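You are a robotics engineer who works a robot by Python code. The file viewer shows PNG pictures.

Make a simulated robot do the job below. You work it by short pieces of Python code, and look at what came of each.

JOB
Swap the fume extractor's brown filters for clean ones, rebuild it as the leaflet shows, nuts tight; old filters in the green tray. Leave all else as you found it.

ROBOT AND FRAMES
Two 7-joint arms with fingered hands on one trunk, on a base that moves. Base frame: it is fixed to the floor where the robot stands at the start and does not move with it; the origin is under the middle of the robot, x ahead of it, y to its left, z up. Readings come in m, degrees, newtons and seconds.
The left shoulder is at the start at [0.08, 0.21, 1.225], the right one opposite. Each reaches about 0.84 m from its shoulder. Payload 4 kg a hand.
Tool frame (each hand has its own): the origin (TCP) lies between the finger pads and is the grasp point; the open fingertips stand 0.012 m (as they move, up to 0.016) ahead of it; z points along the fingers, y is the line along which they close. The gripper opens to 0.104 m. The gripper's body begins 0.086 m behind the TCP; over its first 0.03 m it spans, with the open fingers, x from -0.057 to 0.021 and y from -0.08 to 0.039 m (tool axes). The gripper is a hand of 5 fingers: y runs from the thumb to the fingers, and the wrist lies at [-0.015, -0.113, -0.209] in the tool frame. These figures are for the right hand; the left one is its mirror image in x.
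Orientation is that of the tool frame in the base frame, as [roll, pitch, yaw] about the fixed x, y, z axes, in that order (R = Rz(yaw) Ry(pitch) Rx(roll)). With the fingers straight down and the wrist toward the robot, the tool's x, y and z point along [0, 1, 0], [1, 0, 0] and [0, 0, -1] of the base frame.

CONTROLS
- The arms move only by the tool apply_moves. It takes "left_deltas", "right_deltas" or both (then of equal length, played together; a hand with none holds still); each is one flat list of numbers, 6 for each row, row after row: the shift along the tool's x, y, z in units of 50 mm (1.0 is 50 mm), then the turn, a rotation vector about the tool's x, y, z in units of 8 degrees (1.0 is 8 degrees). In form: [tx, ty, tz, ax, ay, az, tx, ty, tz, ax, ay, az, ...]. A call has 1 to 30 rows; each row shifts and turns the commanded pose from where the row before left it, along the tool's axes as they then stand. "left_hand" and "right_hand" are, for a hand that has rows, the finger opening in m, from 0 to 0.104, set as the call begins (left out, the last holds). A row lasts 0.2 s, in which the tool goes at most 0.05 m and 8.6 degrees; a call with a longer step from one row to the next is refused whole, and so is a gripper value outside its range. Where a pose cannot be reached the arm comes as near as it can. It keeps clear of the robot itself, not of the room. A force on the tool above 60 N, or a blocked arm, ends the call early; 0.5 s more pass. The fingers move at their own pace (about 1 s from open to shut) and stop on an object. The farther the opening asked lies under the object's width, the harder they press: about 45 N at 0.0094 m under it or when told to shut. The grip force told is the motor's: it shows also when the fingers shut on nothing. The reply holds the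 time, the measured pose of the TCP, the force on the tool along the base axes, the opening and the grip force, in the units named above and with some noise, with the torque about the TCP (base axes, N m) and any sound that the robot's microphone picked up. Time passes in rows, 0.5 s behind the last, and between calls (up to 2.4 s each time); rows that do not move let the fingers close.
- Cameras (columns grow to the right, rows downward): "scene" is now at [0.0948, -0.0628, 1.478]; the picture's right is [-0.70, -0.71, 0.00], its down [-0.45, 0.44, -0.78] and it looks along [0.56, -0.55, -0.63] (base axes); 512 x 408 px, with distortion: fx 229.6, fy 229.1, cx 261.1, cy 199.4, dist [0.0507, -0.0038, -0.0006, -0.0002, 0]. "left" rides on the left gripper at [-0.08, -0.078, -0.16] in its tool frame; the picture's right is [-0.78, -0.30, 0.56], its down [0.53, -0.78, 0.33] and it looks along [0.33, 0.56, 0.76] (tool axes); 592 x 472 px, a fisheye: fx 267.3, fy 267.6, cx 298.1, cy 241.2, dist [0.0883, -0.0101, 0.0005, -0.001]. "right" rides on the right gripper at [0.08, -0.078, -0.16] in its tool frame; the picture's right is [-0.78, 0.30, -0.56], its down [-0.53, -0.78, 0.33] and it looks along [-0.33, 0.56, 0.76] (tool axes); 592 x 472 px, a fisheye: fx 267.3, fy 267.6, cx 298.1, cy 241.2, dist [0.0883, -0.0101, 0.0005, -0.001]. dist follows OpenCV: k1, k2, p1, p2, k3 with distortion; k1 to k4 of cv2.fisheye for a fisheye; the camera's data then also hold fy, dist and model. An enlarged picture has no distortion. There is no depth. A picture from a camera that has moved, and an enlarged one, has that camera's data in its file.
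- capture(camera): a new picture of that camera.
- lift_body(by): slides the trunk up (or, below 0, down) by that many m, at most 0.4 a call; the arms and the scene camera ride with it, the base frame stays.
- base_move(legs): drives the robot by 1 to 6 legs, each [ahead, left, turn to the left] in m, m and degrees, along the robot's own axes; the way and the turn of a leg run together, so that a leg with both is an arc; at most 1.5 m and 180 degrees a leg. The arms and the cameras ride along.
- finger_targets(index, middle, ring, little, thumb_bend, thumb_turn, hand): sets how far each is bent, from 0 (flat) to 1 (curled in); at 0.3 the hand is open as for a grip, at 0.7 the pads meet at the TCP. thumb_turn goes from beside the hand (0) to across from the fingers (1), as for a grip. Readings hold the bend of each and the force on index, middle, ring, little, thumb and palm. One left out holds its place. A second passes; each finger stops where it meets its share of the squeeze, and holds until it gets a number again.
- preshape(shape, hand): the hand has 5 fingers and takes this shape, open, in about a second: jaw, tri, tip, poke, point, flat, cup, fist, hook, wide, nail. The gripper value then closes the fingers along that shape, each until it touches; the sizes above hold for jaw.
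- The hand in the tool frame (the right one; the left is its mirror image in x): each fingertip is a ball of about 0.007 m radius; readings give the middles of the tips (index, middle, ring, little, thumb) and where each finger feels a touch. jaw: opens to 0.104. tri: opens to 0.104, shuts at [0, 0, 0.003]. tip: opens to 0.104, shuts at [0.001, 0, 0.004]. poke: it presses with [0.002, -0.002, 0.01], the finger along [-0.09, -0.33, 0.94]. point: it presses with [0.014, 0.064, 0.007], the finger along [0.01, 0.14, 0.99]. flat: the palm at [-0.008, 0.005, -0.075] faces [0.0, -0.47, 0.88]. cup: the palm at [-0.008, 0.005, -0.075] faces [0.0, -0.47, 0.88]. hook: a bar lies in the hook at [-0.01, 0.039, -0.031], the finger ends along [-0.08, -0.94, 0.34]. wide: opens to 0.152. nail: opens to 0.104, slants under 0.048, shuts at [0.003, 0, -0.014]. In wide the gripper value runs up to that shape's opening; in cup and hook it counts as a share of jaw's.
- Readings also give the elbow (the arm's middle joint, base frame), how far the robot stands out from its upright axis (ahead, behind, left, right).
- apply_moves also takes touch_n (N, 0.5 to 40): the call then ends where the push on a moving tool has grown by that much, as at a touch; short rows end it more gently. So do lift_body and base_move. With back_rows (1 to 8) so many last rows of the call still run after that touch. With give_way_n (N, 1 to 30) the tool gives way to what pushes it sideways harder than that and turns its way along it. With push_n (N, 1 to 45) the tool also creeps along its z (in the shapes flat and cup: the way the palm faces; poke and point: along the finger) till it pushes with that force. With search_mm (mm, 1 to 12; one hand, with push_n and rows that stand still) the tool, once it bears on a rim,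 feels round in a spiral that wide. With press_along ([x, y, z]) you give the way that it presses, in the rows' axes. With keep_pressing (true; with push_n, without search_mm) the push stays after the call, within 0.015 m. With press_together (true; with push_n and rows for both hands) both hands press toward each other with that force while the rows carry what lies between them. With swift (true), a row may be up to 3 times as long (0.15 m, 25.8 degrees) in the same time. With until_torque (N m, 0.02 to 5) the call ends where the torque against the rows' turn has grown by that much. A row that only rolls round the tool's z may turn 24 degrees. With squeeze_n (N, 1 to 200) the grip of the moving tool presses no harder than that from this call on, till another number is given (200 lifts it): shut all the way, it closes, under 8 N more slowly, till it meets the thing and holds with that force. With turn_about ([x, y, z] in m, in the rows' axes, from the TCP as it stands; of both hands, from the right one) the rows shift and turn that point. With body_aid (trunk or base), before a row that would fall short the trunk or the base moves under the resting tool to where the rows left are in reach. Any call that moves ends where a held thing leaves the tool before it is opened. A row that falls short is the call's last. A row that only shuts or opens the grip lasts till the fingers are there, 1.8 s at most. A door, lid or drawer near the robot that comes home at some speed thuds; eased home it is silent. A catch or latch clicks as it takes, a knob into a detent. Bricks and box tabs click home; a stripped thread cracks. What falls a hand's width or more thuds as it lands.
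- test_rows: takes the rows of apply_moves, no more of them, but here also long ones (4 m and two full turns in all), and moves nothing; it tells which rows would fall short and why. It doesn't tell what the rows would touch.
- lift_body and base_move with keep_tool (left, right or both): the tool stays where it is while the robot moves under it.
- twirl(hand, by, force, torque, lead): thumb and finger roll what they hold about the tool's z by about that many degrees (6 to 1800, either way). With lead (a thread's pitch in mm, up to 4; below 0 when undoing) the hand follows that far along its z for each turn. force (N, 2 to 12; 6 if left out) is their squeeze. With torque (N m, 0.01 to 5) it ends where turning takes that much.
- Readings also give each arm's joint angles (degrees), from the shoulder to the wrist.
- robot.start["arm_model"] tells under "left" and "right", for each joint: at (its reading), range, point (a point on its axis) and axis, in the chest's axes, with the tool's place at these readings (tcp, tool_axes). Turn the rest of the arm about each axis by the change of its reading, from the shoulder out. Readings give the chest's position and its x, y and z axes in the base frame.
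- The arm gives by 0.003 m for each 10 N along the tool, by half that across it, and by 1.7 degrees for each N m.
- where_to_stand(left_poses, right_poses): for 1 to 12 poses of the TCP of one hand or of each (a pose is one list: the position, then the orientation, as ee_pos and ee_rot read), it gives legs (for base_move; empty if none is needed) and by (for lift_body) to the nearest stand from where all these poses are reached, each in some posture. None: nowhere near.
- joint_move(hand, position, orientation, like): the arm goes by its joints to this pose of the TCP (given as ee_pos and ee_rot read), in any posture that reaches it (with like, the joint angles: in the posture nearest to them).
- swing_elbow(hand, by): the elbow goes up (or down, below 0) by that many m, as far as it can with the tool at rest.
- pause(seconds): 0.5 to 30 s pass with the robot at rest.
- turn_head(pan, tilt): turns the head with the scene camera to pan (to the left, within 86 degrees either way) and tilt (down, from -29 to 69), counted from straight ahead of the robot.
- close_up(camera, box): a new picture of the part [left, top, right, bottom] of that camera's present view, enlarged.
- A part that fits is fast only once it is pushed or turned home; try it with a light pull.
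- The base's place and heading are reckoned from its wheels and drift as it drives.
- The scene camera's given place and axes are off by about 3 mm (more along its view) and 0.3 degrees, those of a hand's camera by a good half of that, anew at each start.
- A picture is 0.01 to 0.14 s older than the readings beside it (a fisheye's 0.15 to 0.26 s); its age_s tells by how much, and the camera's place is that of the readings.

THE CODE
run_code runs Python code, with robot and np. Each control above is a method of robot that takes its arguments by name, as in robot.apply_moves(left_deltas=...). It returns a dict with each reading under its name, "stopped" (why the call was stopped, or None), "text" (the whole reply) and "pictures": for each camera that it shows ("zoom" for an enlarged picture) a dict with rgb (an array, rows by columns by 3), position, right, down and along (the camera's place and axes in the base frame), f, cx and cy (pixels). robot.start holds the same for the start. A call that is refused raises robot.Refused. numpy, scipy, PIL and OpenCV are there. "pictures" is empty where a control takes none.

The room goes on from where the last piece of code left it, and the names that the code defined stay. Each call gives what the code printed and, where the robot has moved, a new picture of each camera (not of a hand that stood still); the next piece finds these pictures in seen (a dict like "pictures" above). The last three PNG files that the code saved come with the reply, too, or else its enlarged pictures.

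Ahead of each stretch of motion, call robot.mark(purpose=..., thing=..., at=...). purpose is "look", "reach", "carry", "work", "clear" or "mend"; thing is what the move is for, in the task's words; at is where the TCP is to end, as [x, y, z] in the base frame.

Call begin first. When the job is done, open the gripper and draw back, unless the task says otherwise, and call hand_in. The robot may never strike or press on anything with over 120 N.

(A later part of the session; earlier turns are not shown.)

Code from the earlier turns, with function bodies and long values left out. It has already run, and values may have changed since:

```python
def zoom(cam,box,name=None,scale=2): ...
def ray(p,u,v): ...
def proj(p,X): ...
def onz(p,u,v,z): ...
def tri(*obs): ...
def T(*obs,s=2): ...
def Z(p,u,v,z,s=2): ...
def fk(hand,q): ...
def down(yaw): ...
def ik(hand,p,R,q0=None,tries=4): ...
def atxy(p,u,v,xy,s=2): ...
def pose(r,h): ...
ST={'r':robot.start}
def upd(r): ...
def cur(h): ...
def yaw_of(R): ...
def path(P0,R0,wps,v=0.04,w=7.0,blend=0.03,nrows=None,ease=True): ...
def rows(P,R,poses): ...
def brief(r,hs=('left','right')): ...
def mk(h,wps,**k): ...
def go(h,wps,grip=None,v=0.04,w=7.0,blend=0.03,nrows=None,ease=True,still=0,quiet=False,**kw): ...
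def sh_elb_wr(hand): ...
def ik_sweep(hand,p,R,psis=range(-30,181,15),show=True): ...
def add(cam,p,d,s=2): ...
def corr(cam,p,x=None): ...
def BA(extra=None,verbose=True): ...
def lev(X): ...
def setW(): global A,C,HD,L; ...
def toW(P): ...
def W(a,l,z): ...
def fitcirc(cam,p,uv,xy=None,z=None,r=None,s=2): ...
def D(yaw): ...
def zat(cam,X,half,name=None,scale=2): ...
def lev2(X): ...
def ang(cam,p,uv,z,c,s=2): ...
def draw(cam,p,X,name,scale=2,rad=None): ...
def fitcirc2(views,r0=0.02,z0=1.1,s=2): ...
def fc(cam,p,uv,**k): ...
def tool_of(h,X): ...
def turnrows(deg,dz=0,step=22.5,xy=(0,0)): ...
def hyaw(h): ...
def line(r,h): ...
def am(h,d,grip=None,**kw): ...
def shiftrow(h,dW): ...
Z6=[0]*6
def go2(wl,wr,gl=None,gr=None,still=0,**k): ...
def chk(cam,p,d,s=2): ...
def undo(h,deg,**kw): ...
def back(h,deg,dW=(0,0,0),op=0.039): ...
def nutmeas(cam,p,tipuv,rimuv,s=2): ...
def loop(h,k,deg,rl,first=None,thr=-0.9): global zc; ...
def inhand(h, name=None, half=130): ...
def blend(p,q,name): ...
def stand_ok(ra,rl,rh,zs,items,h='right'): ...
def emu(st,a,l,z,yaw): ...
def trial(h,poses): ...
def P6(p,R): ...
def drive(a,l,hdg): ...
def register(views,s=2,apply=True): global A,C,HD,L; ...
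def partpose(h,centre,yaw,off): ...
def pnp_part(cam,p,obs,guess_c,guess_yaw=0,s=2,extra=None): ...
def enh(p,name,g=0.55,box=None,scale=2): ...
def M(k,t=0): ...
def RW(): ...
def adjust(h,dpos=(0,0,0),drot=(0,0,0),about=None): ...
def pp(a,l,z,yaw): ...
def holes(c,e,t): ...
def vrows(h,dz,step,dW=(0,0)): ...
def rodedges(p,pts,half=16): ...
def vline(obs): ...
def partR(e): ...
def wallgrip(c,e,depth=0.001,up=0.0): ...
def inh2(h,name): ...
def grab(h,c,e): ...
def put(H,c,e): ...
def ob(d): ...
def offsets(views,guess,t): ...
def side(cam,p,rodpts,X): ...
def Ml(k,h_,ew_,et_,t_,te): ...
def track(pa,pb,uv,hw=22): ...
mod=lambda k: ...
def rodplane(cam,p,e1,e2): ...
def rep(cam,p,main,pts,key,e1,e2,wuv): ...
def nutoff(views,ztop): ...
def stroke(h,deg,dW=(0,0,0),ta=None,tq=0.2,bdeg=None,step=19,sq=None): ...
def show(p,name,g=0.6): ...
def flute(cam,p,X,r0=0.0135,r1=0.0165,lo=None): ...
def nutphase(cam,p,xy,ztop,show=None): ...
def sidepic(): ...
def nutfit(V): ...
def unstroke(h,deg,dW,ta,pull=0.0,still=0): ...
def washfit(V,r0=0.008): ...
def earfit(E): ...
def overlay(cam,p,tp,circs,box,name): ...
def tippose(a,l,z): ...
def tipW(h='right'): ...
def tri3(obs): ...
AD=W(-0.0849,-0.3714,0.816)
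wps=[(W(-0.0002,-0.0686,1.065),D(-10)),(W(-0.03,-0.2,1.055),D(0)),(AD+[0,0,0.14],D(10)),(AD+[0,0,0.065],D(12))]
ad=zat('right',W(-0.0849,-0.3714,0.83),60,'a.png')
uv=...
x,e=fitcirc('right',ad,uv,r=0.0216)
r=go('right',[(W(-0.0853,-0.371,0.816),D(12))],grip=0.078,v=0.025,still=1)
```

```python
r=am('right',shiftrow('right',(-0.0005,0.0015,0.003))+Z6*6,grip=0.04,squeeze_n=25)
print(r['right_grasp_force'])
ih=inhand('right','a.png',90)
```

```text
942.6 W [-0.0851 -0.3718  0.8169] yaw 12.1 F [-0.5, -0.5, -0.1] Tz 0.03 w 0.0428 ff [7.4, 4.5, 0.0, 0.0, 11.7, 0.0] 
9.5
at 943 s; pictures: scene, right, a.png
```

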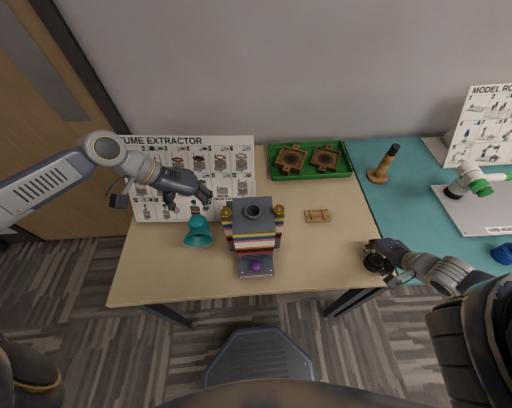

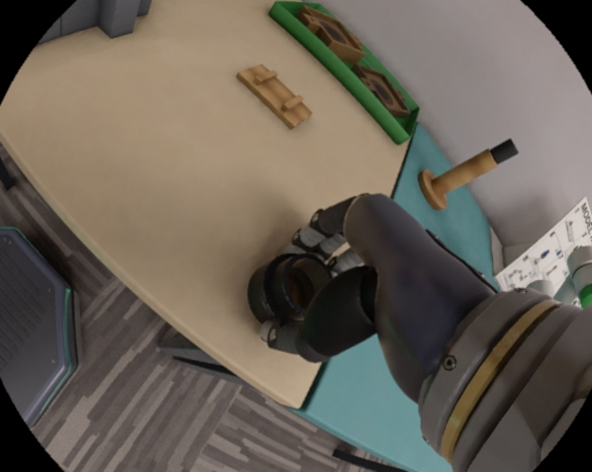

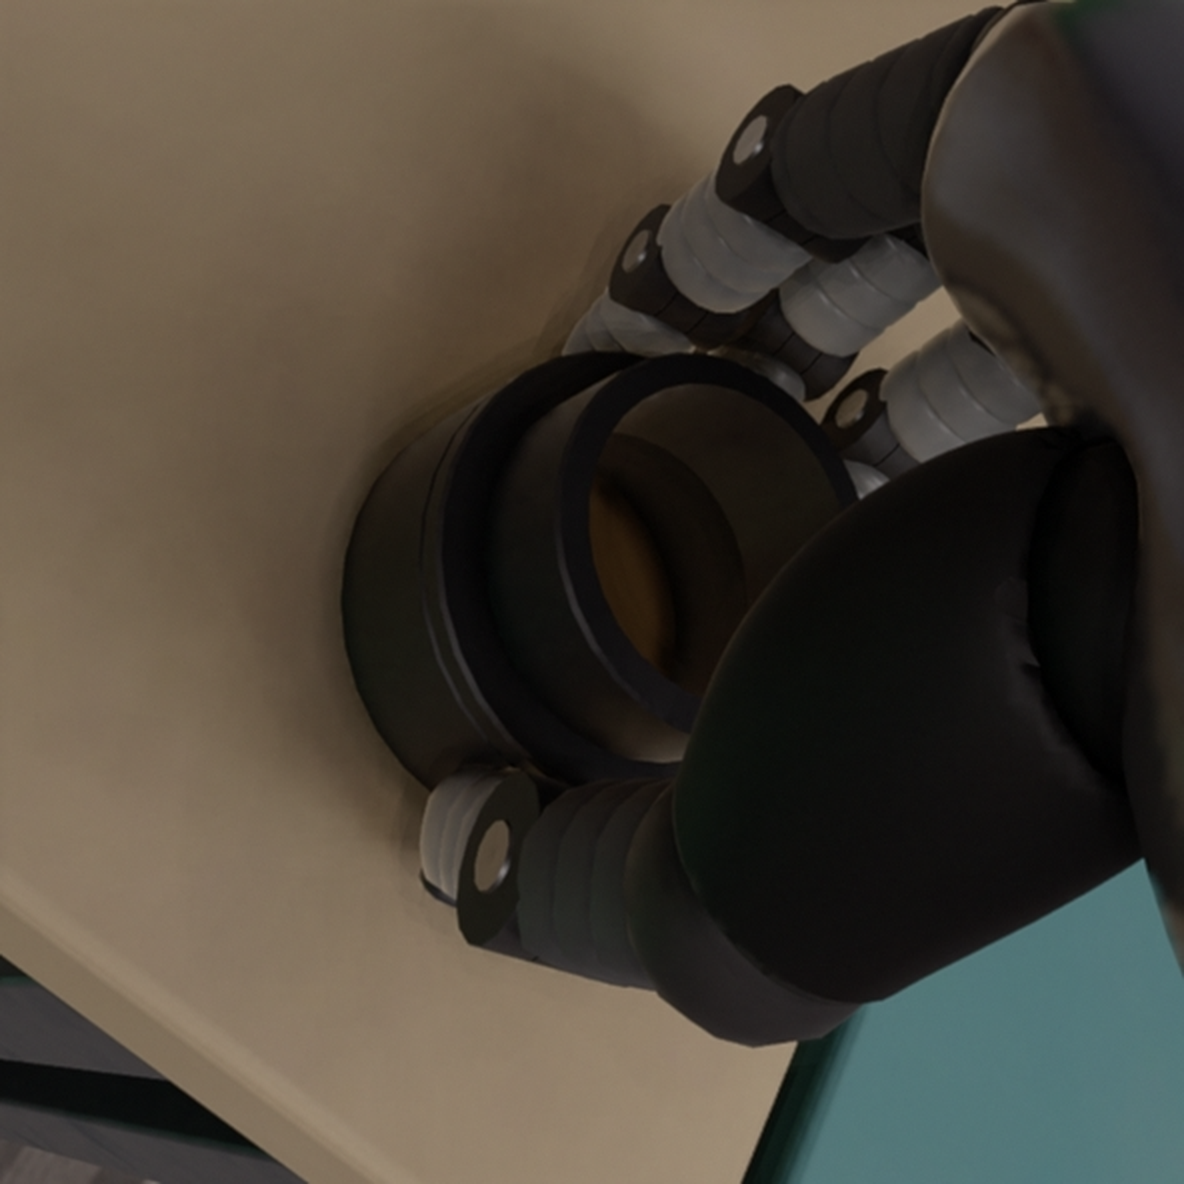

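```python
uv=[(559,520),(578,428),(640,365),(690,352),(770,378),(830,440),(857,495),(600,658),(650,708),(690,732)]
x,e=fitcirc('right',ih,uv,z=0.842); print(toW(x[:3]),x[3],e)
P,R=cur('right'); AOFF=R.T@(x[:3]-P); print('top centre in tool',AOFF, 'W offset',toW(x[:3])-toW(P))
print(ST['r']['text'])
```

```text
[-0.0865 -0.371   0.842 ] 0.021516054570054302 0.0002299028471439389
top centre in tool [ 0.0011 -0.001  -0.0251] W offset [-0.0014  0.0008  0.0251]
time_s: 942.6
left_ee_pos: [0.6343, -0.4334, 1.0061]
left_ee_rot: [-179.7, 0.1, -11.9]
left_contact_force: [0.4, -0.3, -0.7]
left_mean force: [-0.17, 0.03, 0.11]
left_ft_torque: [0.0, -0.01, -0.01]
left_gripper_width: 0.06
left_grasp_force: 0.0
left_shape: tri
left_bend: [0.47, 0.47, 0.95, 0.96, 0.47, 1.0]
left_finger forces: [0.0, 0.0, 0.0, 0.1, 0.0, 0.0]
left_fingertips: [[-0.0088, 0.0368, 0.0042], [0.0083, 0.0371, 0.0038], [0.0251, -0.0078, -0.0547], [0.0365, -0.0088, -0.0627], [-0.0003, -0.0382, 0.0028]]
left_joint angles: [54.3, 77.9, -94.2, 90.7, 107.7, -62.8, -56.1]
left_elbow: [0.5126, -0.0692, 1.2301]
right_ee_pos: [0.3559, -0.9063, 0.8169]
right_ee_rot: [179.6, 0.0, 83.8]
right_contact_force: [-0.5, -0.5, -0.1]
right_mean force: [0.01, -0.09, 0.43]
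right_ft_torque: [0.03, -0.03, 0.03]
right_gripper_width: 0.0428
right_grasp_force: 9.5
right_shape: jaw
right_bend: [0.53, 0.53, 0.6, 0.59, 0.55, 1.0]
right_finger forces: [7.4, 4.5, 0.0, 0.0, 11.7, 0.0]
right_fingertips: [[0.0049, 0.0293, 0.0037], [-0.0112, 0.0286, 0.0038], [-0.0272, 0.0218, 0.0], [-0.0423, 0.0236, -0.0115], [0.0006, -0.0321, 0.0032]]
right_touch: [[0.006, 0.0258, 0.0039], [-0.0091, 0.0249, 0.0029], -, -, [0.0012, -0.0278, 0.0026]]
right_joint angles: [100.5, 75.2, -140.5, 97.2, 36.7, -8.3, 28.0]
right_elbow: [0.0187, -0.9216, 1.2355]
right joints allow a turn about the tool's z of: [140.0, -10.0]
trunk travel left (down, up): [-0.67, 0.17]
robot x, y, heading: [0.1484, -0.4421, -16.8]
stands out: [0.523, 0.27, 0.529, 0.562]
chest position: [0.1544, -0.4439, 1.2943]
chest axes: [[0.9566, -0.2915, -0.0019], [0.2915, 0.9566, 0.0004], [0.0017, -0.0009, 1.0]]
head pan, tilt: [-5.1, 55.0]
at 943 s; pictures: none, as the robot has not moved
```

```python
robot.mark(purpose='carry',thing='black adapter',at=[float(x) for x in W(0,0.0004,1.0235)])
wps=[(W(-0.085,-0.3715,0.92),D(12)),(W(-0.04,-0.2,1.068),D(12)),(W(-0.003,-0.02,1.068),D(12)),(W(-0.0001,0.0004,1.053),D(12))]
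print(trial('right',wps))
r=go('right',wps,grip=0.037,v=0.035,still=2)
ih2=inhand('right','a.png',110)
zs=zat('scene',W(0,0,1.03),32,'b.png')
zl=zat('left',W(0,0,1.03),60,'c.png')
```

```text
every row is in reach
right 
t 947.3 stopped: None
  right pos [ 0.5554 -0.5784  1.0525] ('W', array([0.0015, 0.0021, 1.0525])) rot [-179.8, 0.1, 83.7] F [0.0, 0.0, 0.8] T [0.0, -0.02, 0.03] w 0.0407 g 19.4 ff [11.6, 7.4, 0.0, 0.0, 18.4, 0.0] q [22.5, 93.0, -98.9, 115.8, 51.3, -78.0, 89.7]
  note: right joints allow a turn about the tool's z of: [100.0, -230.0]
at 947 s; pictures: scene, right, a.png, b.png, c.png
```

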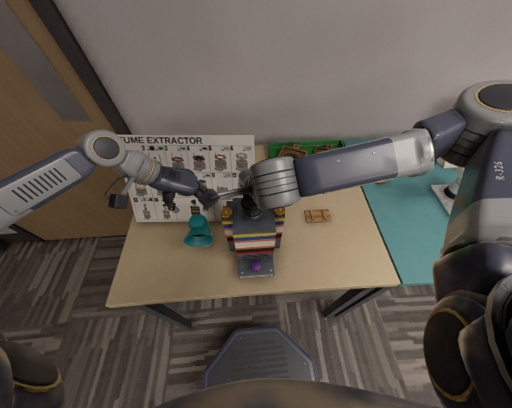

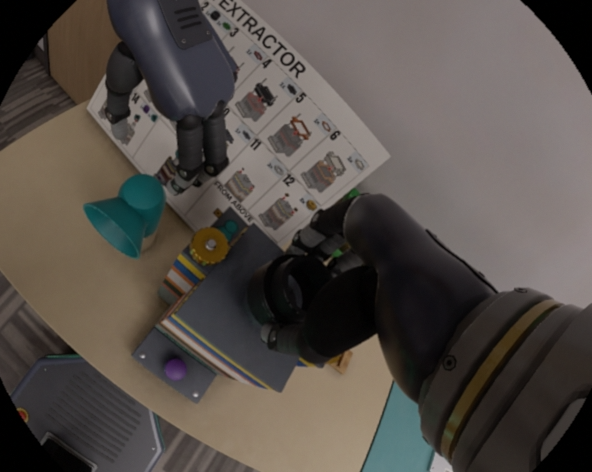

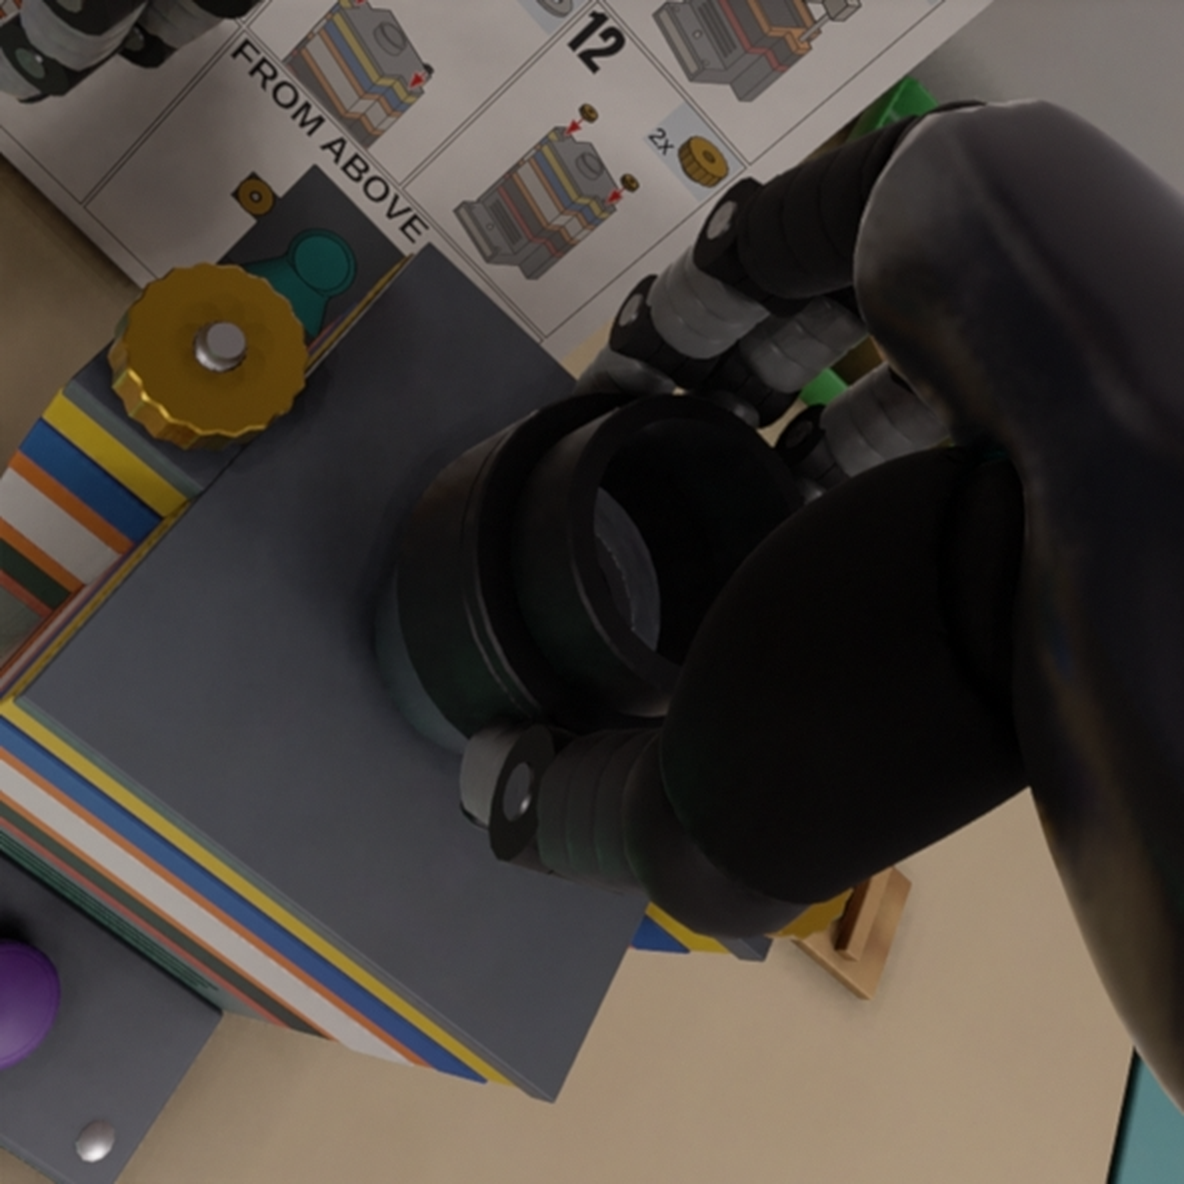

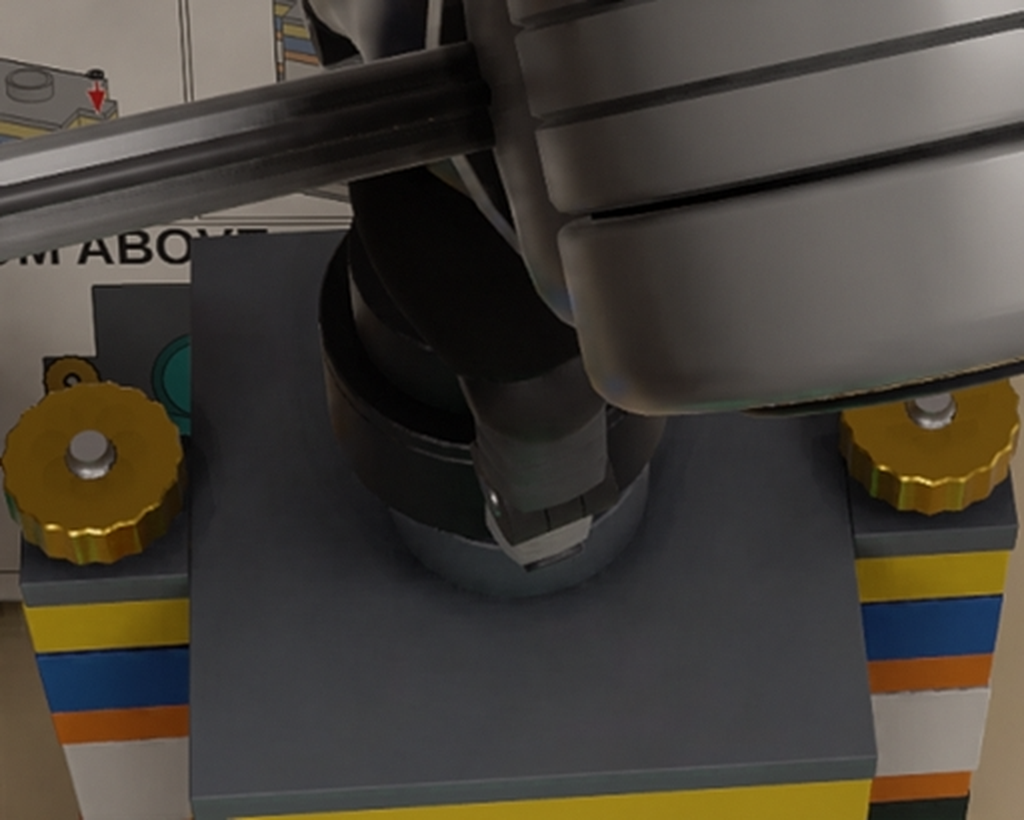

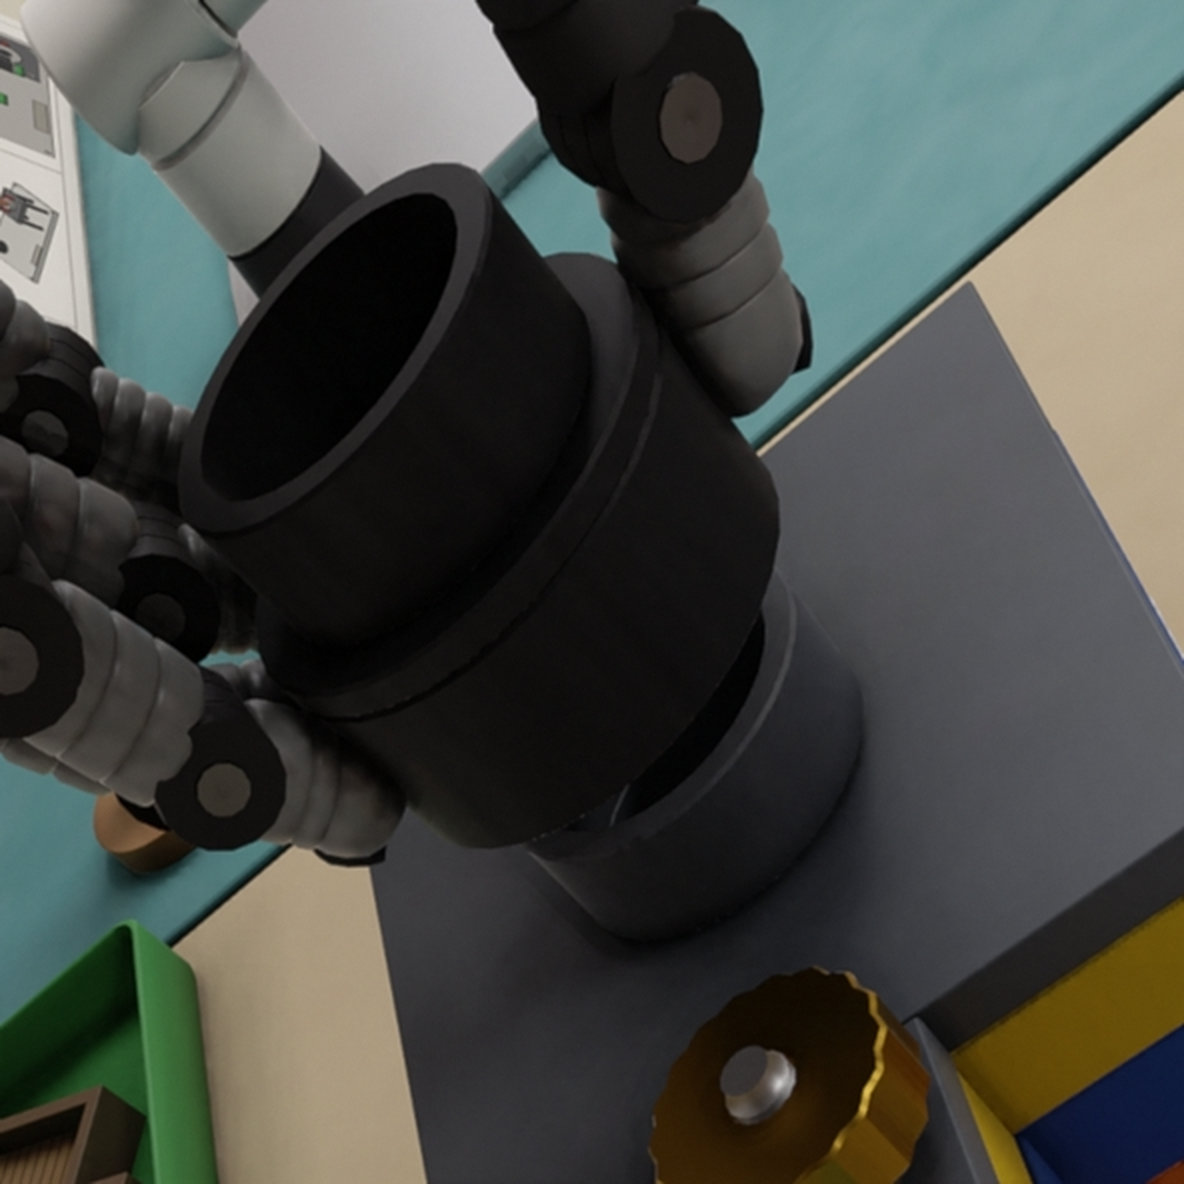

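```python
aL=[(778,505),(775,570),(755,630),(700,712),(620,790),(540,838),(490,848),(460,838)]
cL=[(862,710),(850,780),(790,865),(720,922),(650,942),(615,930)]
aS=[(345,465),(390,510),(480,541),(625,490),(660,440)]
cS=[(400,545),(440,578),(510,594),(590,578),(640,530),(648,495)]
print('adapter',fitcirc2([('left',zl,aL),('scene',zs,aS)],0.0275,1.036))
print('collar',fitcirc2([('left',zl,cL),('scene',zs,cS)],0.022,1.007))
for cam,p,a_,c_ in [('left',zl,aL,cL),('scene',zs,aS,cS)]:
    x,e=fitcirc(cam,p,a_,z=1.0356,r=0.0275); y,e2=fitcirc(cam,p,c_,z=1.007,r=0.0218)
    print(cam,toW(x[:3]),e,toW(y[:3]),e2)
uv=[(568,545),(580,465),(620,410),(670,394),(740,417),(790,465),(600,650),(670,703)]
x,e=fitcirc('right',ih2,uv,z=1.0776); print(toW(x[:3]),x[3],e)
```

```text
adapter (array([-0.0001,  0.0021,  1.0352]), np.float64(0.027444923379916615), np.float64(0.0005272997771301573))
collar (array([ 0.    , -0.0003,  1.0077]), np.float64(0.022274187294915093), np.float64(0.0005882723996705475))
left [-0.0001  0.0026  1.0356] 0.0006971619175465751 [ 0.0003 -0.0005  1.007 ] 0.00031547587327967336
scene [-0.0005  0.0022  1.0356] 0.00010430028176246914 [-0.0003 -0.0003  1.007 ] 0.0007537234966870678
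[-0.0017  0.0025  1.0776] 0.022318814858564517 0.0005115362033913003
at 947 s; pictures: none, as the robot has not moved
```

```python
robot.mark(purpose='carry',thing='black adapter',at=[float(x) for x in W(0.0016,-0.0002,1.0235)])
r=am('right',vrows('right',-0.008,0.004,(0.0001,-0.0023))+vrows('right',-0.018,0.003),touch_n=5)
zs=zat('scene',W(0,0,1.03),32,'b.png')
zl=zat('left',W(0,0,1.03),60,'c.png')
```

```text
949.0 W [ 0.0017 -0.0014  1.0405] yaw 12.0 F [0.8, -0.2, 1.9] Tz 0.03 w 0.041 ff [12.4, 7.6, 0.1, 0.0, 19.8, 0.0] ["stopped in row 6 (right hand): the force on the tool changed by as much as was asked; the commanded pose now lies on the row's line, as far along as the tool got"]
at 949 s; pictures: scene, right, b.png, c.png
```

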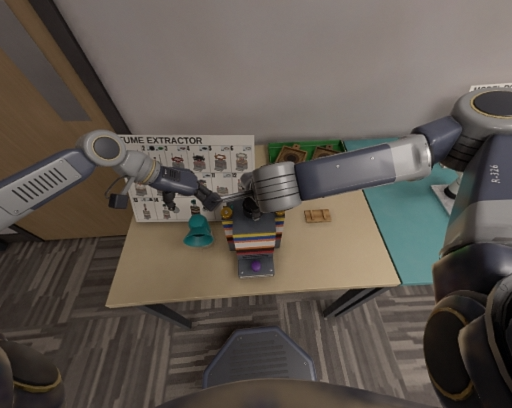

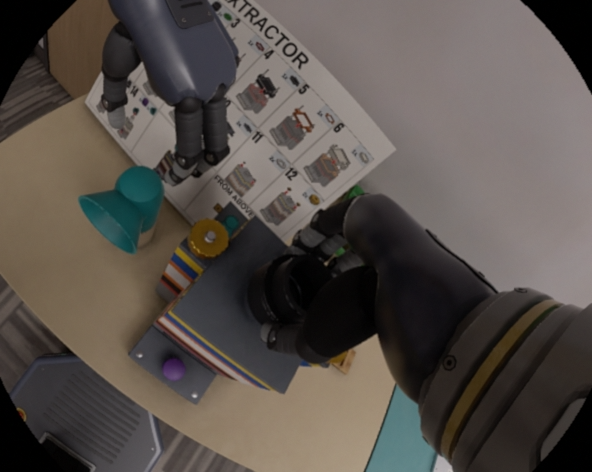

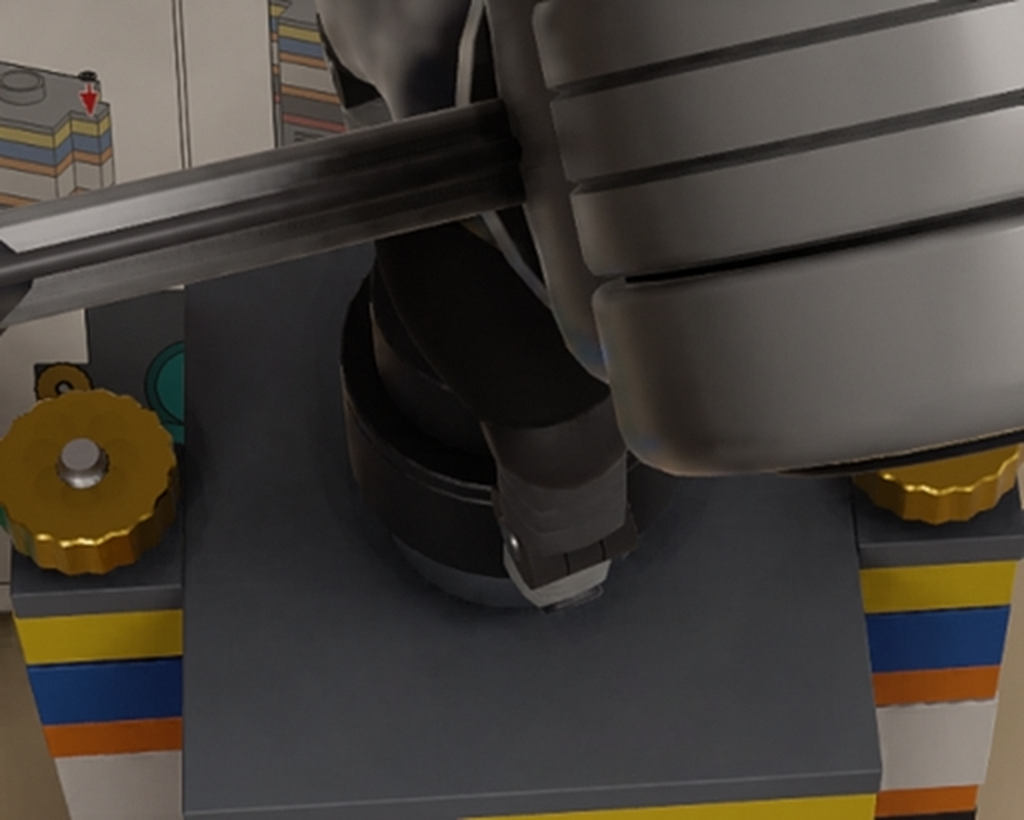

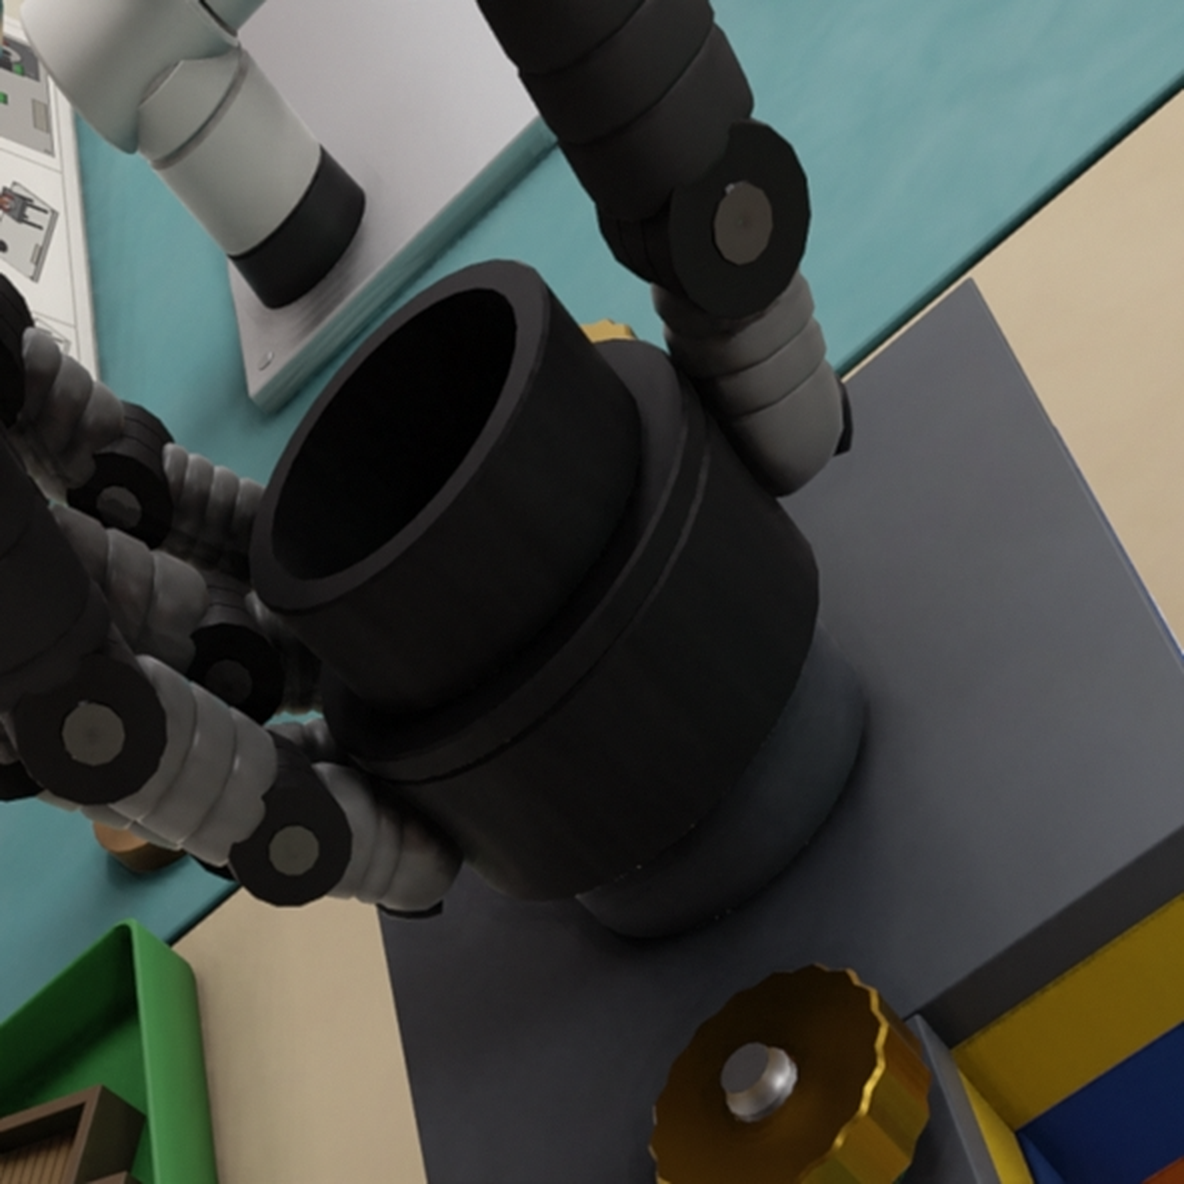

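```python
robot.mark(purpose='work',thing='black adapter',at=[float(x) for x in W(0.0016,-0.0002,1.0235)])
r=am('right',shiftrow('right',(0,0.0006,0))*2+Z6*3,push_n=5)
zs=zat('scene',W(0,0,1.03),32,'b.png')
zl=zat('left',W(0,0,1.03),60,'c.png')
```

```text
950.1 W [0.0033 0.0014 1.0394] yaw 12.0 F [-1.0, -0.7, 3.6] Tz 0.04 w 0.041 ff [11.9, 7.9, 0.1, 0.0, 20.1, 0.0]
at 950 s; pictures: scene, b.png, c.png
```

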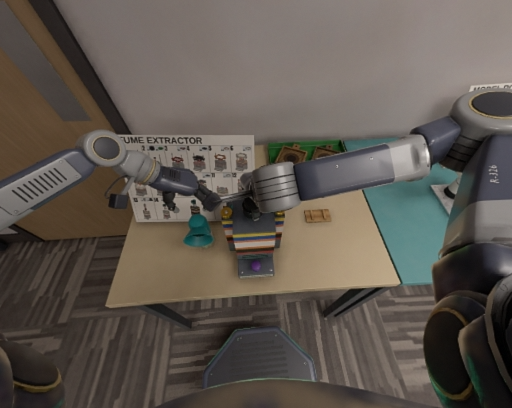

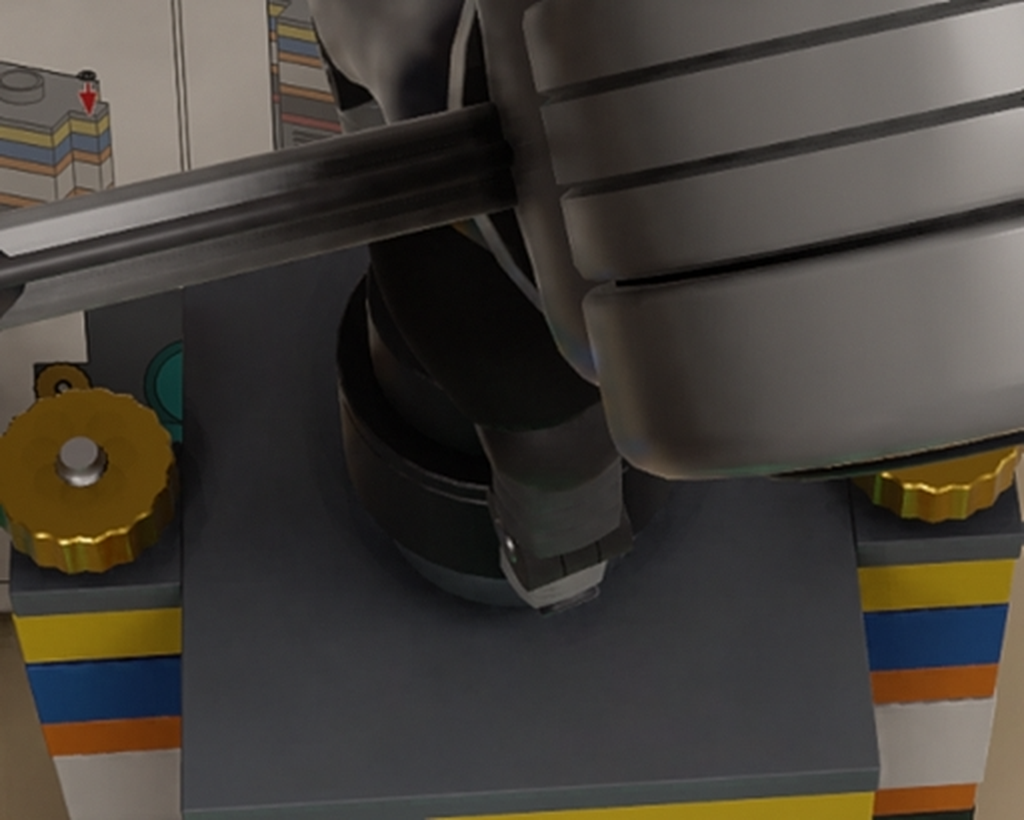

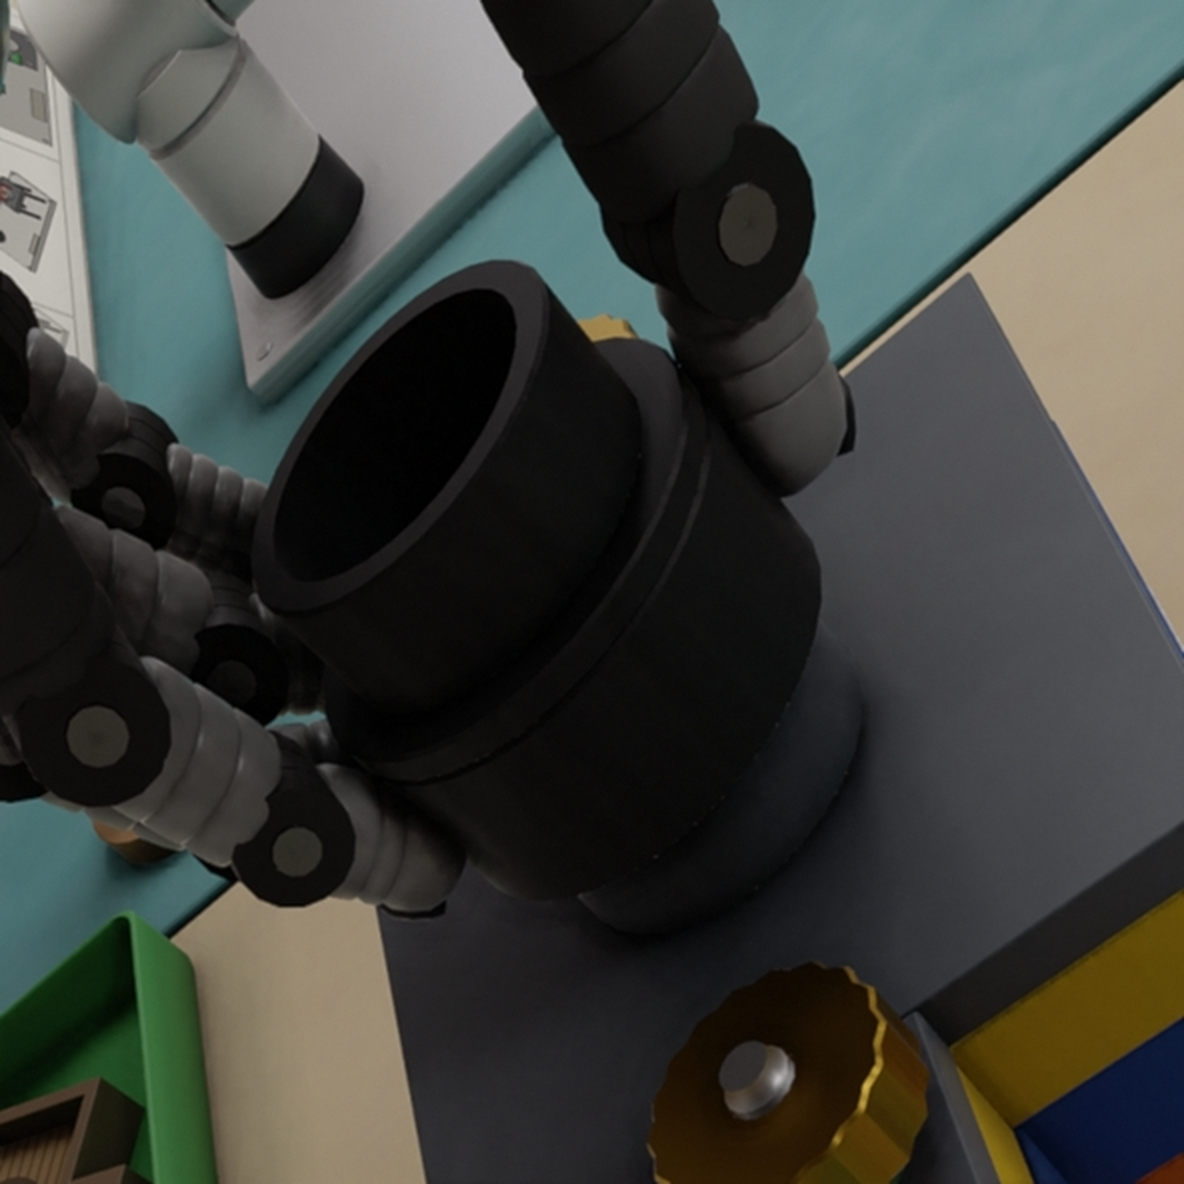

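```python
aL=[(820,580),(815,640),(780,720),(720,800),(655,858),(590,892),(540,899),(510,888)]
cL=[(862,705),(850,770),(795,855),(720,915),(650,935),(615,922)]
tL=[(500,260),(540,275),(550,310),(535,380),(485,470),(420,550),(350,598),(290,612),(258,590),(255,540),(290,455),(360,360),(440,285)]
aS=[(355,490),(400,545),(450,568),(500,578)]
cS=[(420,575),(460,598),(510,606)]
print('adapter',fitcirc2([('left',zl,aL),('scene',zs,aS)],0.0275,1.024))
print('collar',fitcirc2([('left',zl,cL),('scene',zs,cS)],0.022,1.007))
for cam,p,a_,c_ in [('left',zl,aL,cL),('scene',zs,aS,cS)]:
    x,e=fitcirc(cam,p,a_,z=1.023,r=0.0275); y,e2=fitcirc(cam,p,c_,z=1.007,r=0.0218)
    print(cam,toW(x[:3]),e,toW(y[:3]),e2)
x,e=fitcirc('left',zl,tL,z=1.065); print(toW(x[:3]),x[3],e)
x,e=fitcirc('left',zl,tL,r=0.0217); print(toW(x[:3]),x[3],e)
enh(zs,'b.png',0.5); enh(zl,'c.png',0.5)
print(ST['r']['right_ee_rot'])
```

```text
adapter (array([0.0013, 0.    , 1.0234]), np.float64(0.027126884291449965), np.float64(0.0005004520017204798))
collar (array([-0.0002,  0.0004,  1.0075]), np.float64(0.021574526072680754), np.float64(0.0003302307979614269))
left [ 0.0018 -0.0011  1.023 ] 0.000762981997499395 [ 0.0002 -0.0005  1.007 ] 0.00046229233756649515
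scene [ 0.0016 -0.0004  1.023 ] 0.00017277447766122014 [-0.      0.0001  1.007 ] 6.173671221170948e-05
[0.0017 0.0012 1.065 ] 0.021008258809026587 0.0011900062545996473
[ 0.0036 -0.0062  1.0617] 0.021696764694756558 0.0012548401371591036
[-179.7, 0.0, 83.7]
at 950 s; pictures: b.png, c.png
```

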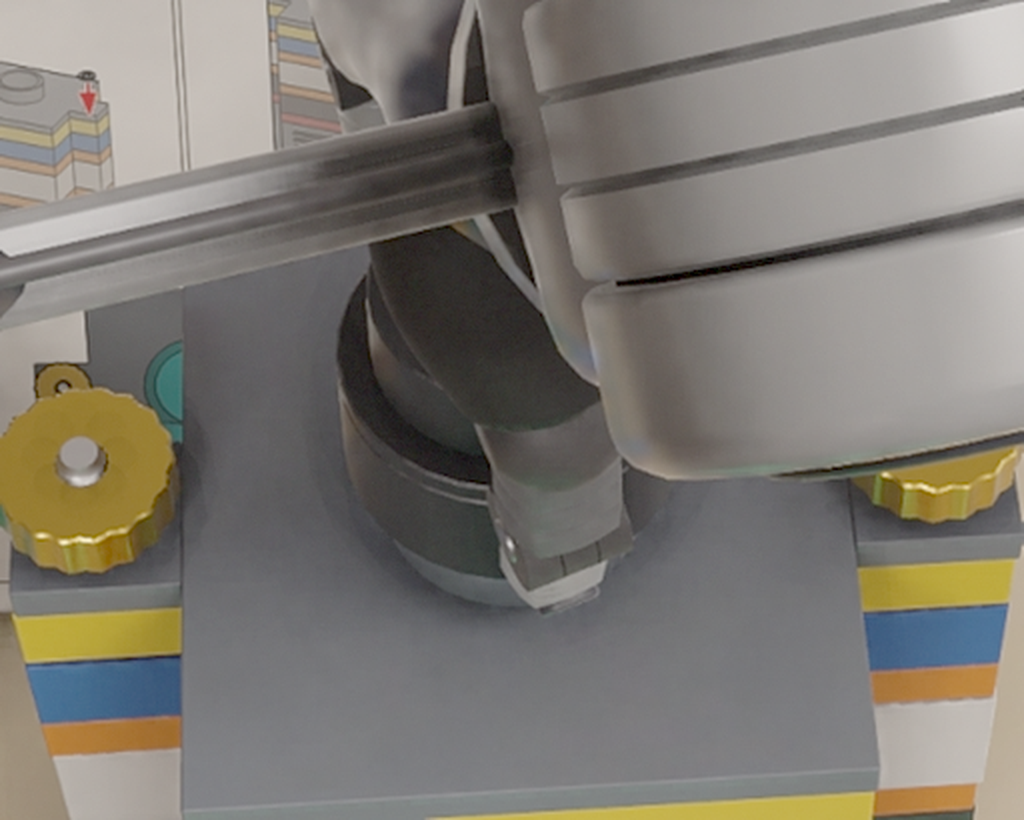

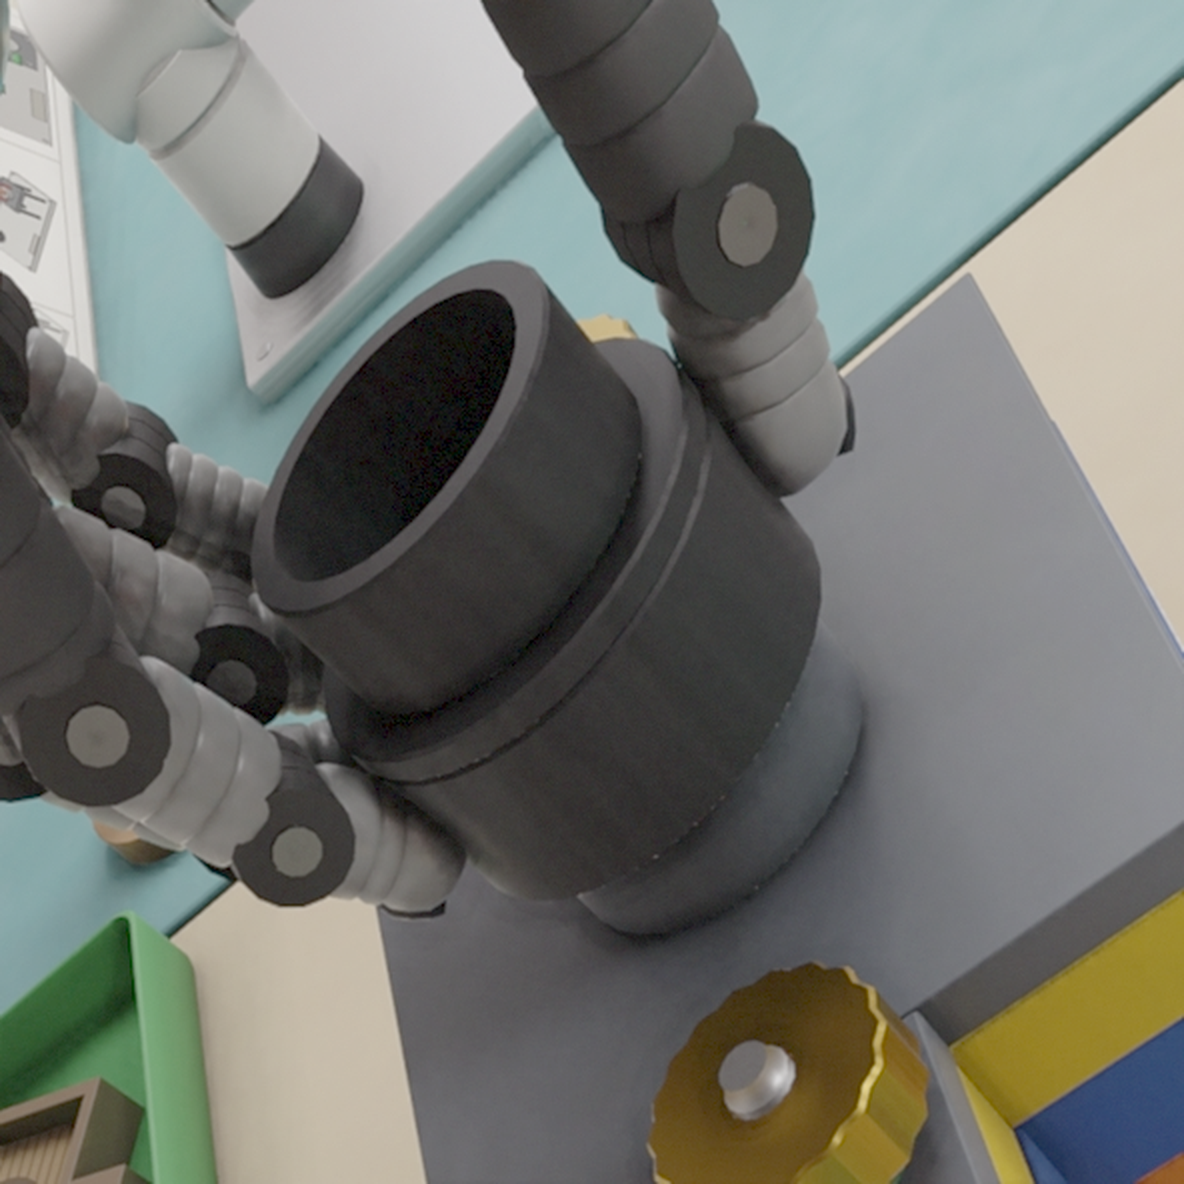

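```python
r=am('right',shiftrow('right',(-0.0007,0.00015,0))*3+Z6*3,push_n=5)
zs=zat('scene',W(0,0,1.03),32); enh(zs,'b.png',0.5)
zl=zat('left',W(0,0,1.03),60); enh(zl,'c.png',0.5)
```

```text
951.8 W [-0.0003  0.0004  1.0316] yaw 12.0 F [0.6, -0.3, 0.0] Tz -0.01 w 0.0412 ff [12.3, 8.1, 0.3, 0.1, 19.3, 0.0]
at 952 s; pictures: scene, right, b.png, c.png
```

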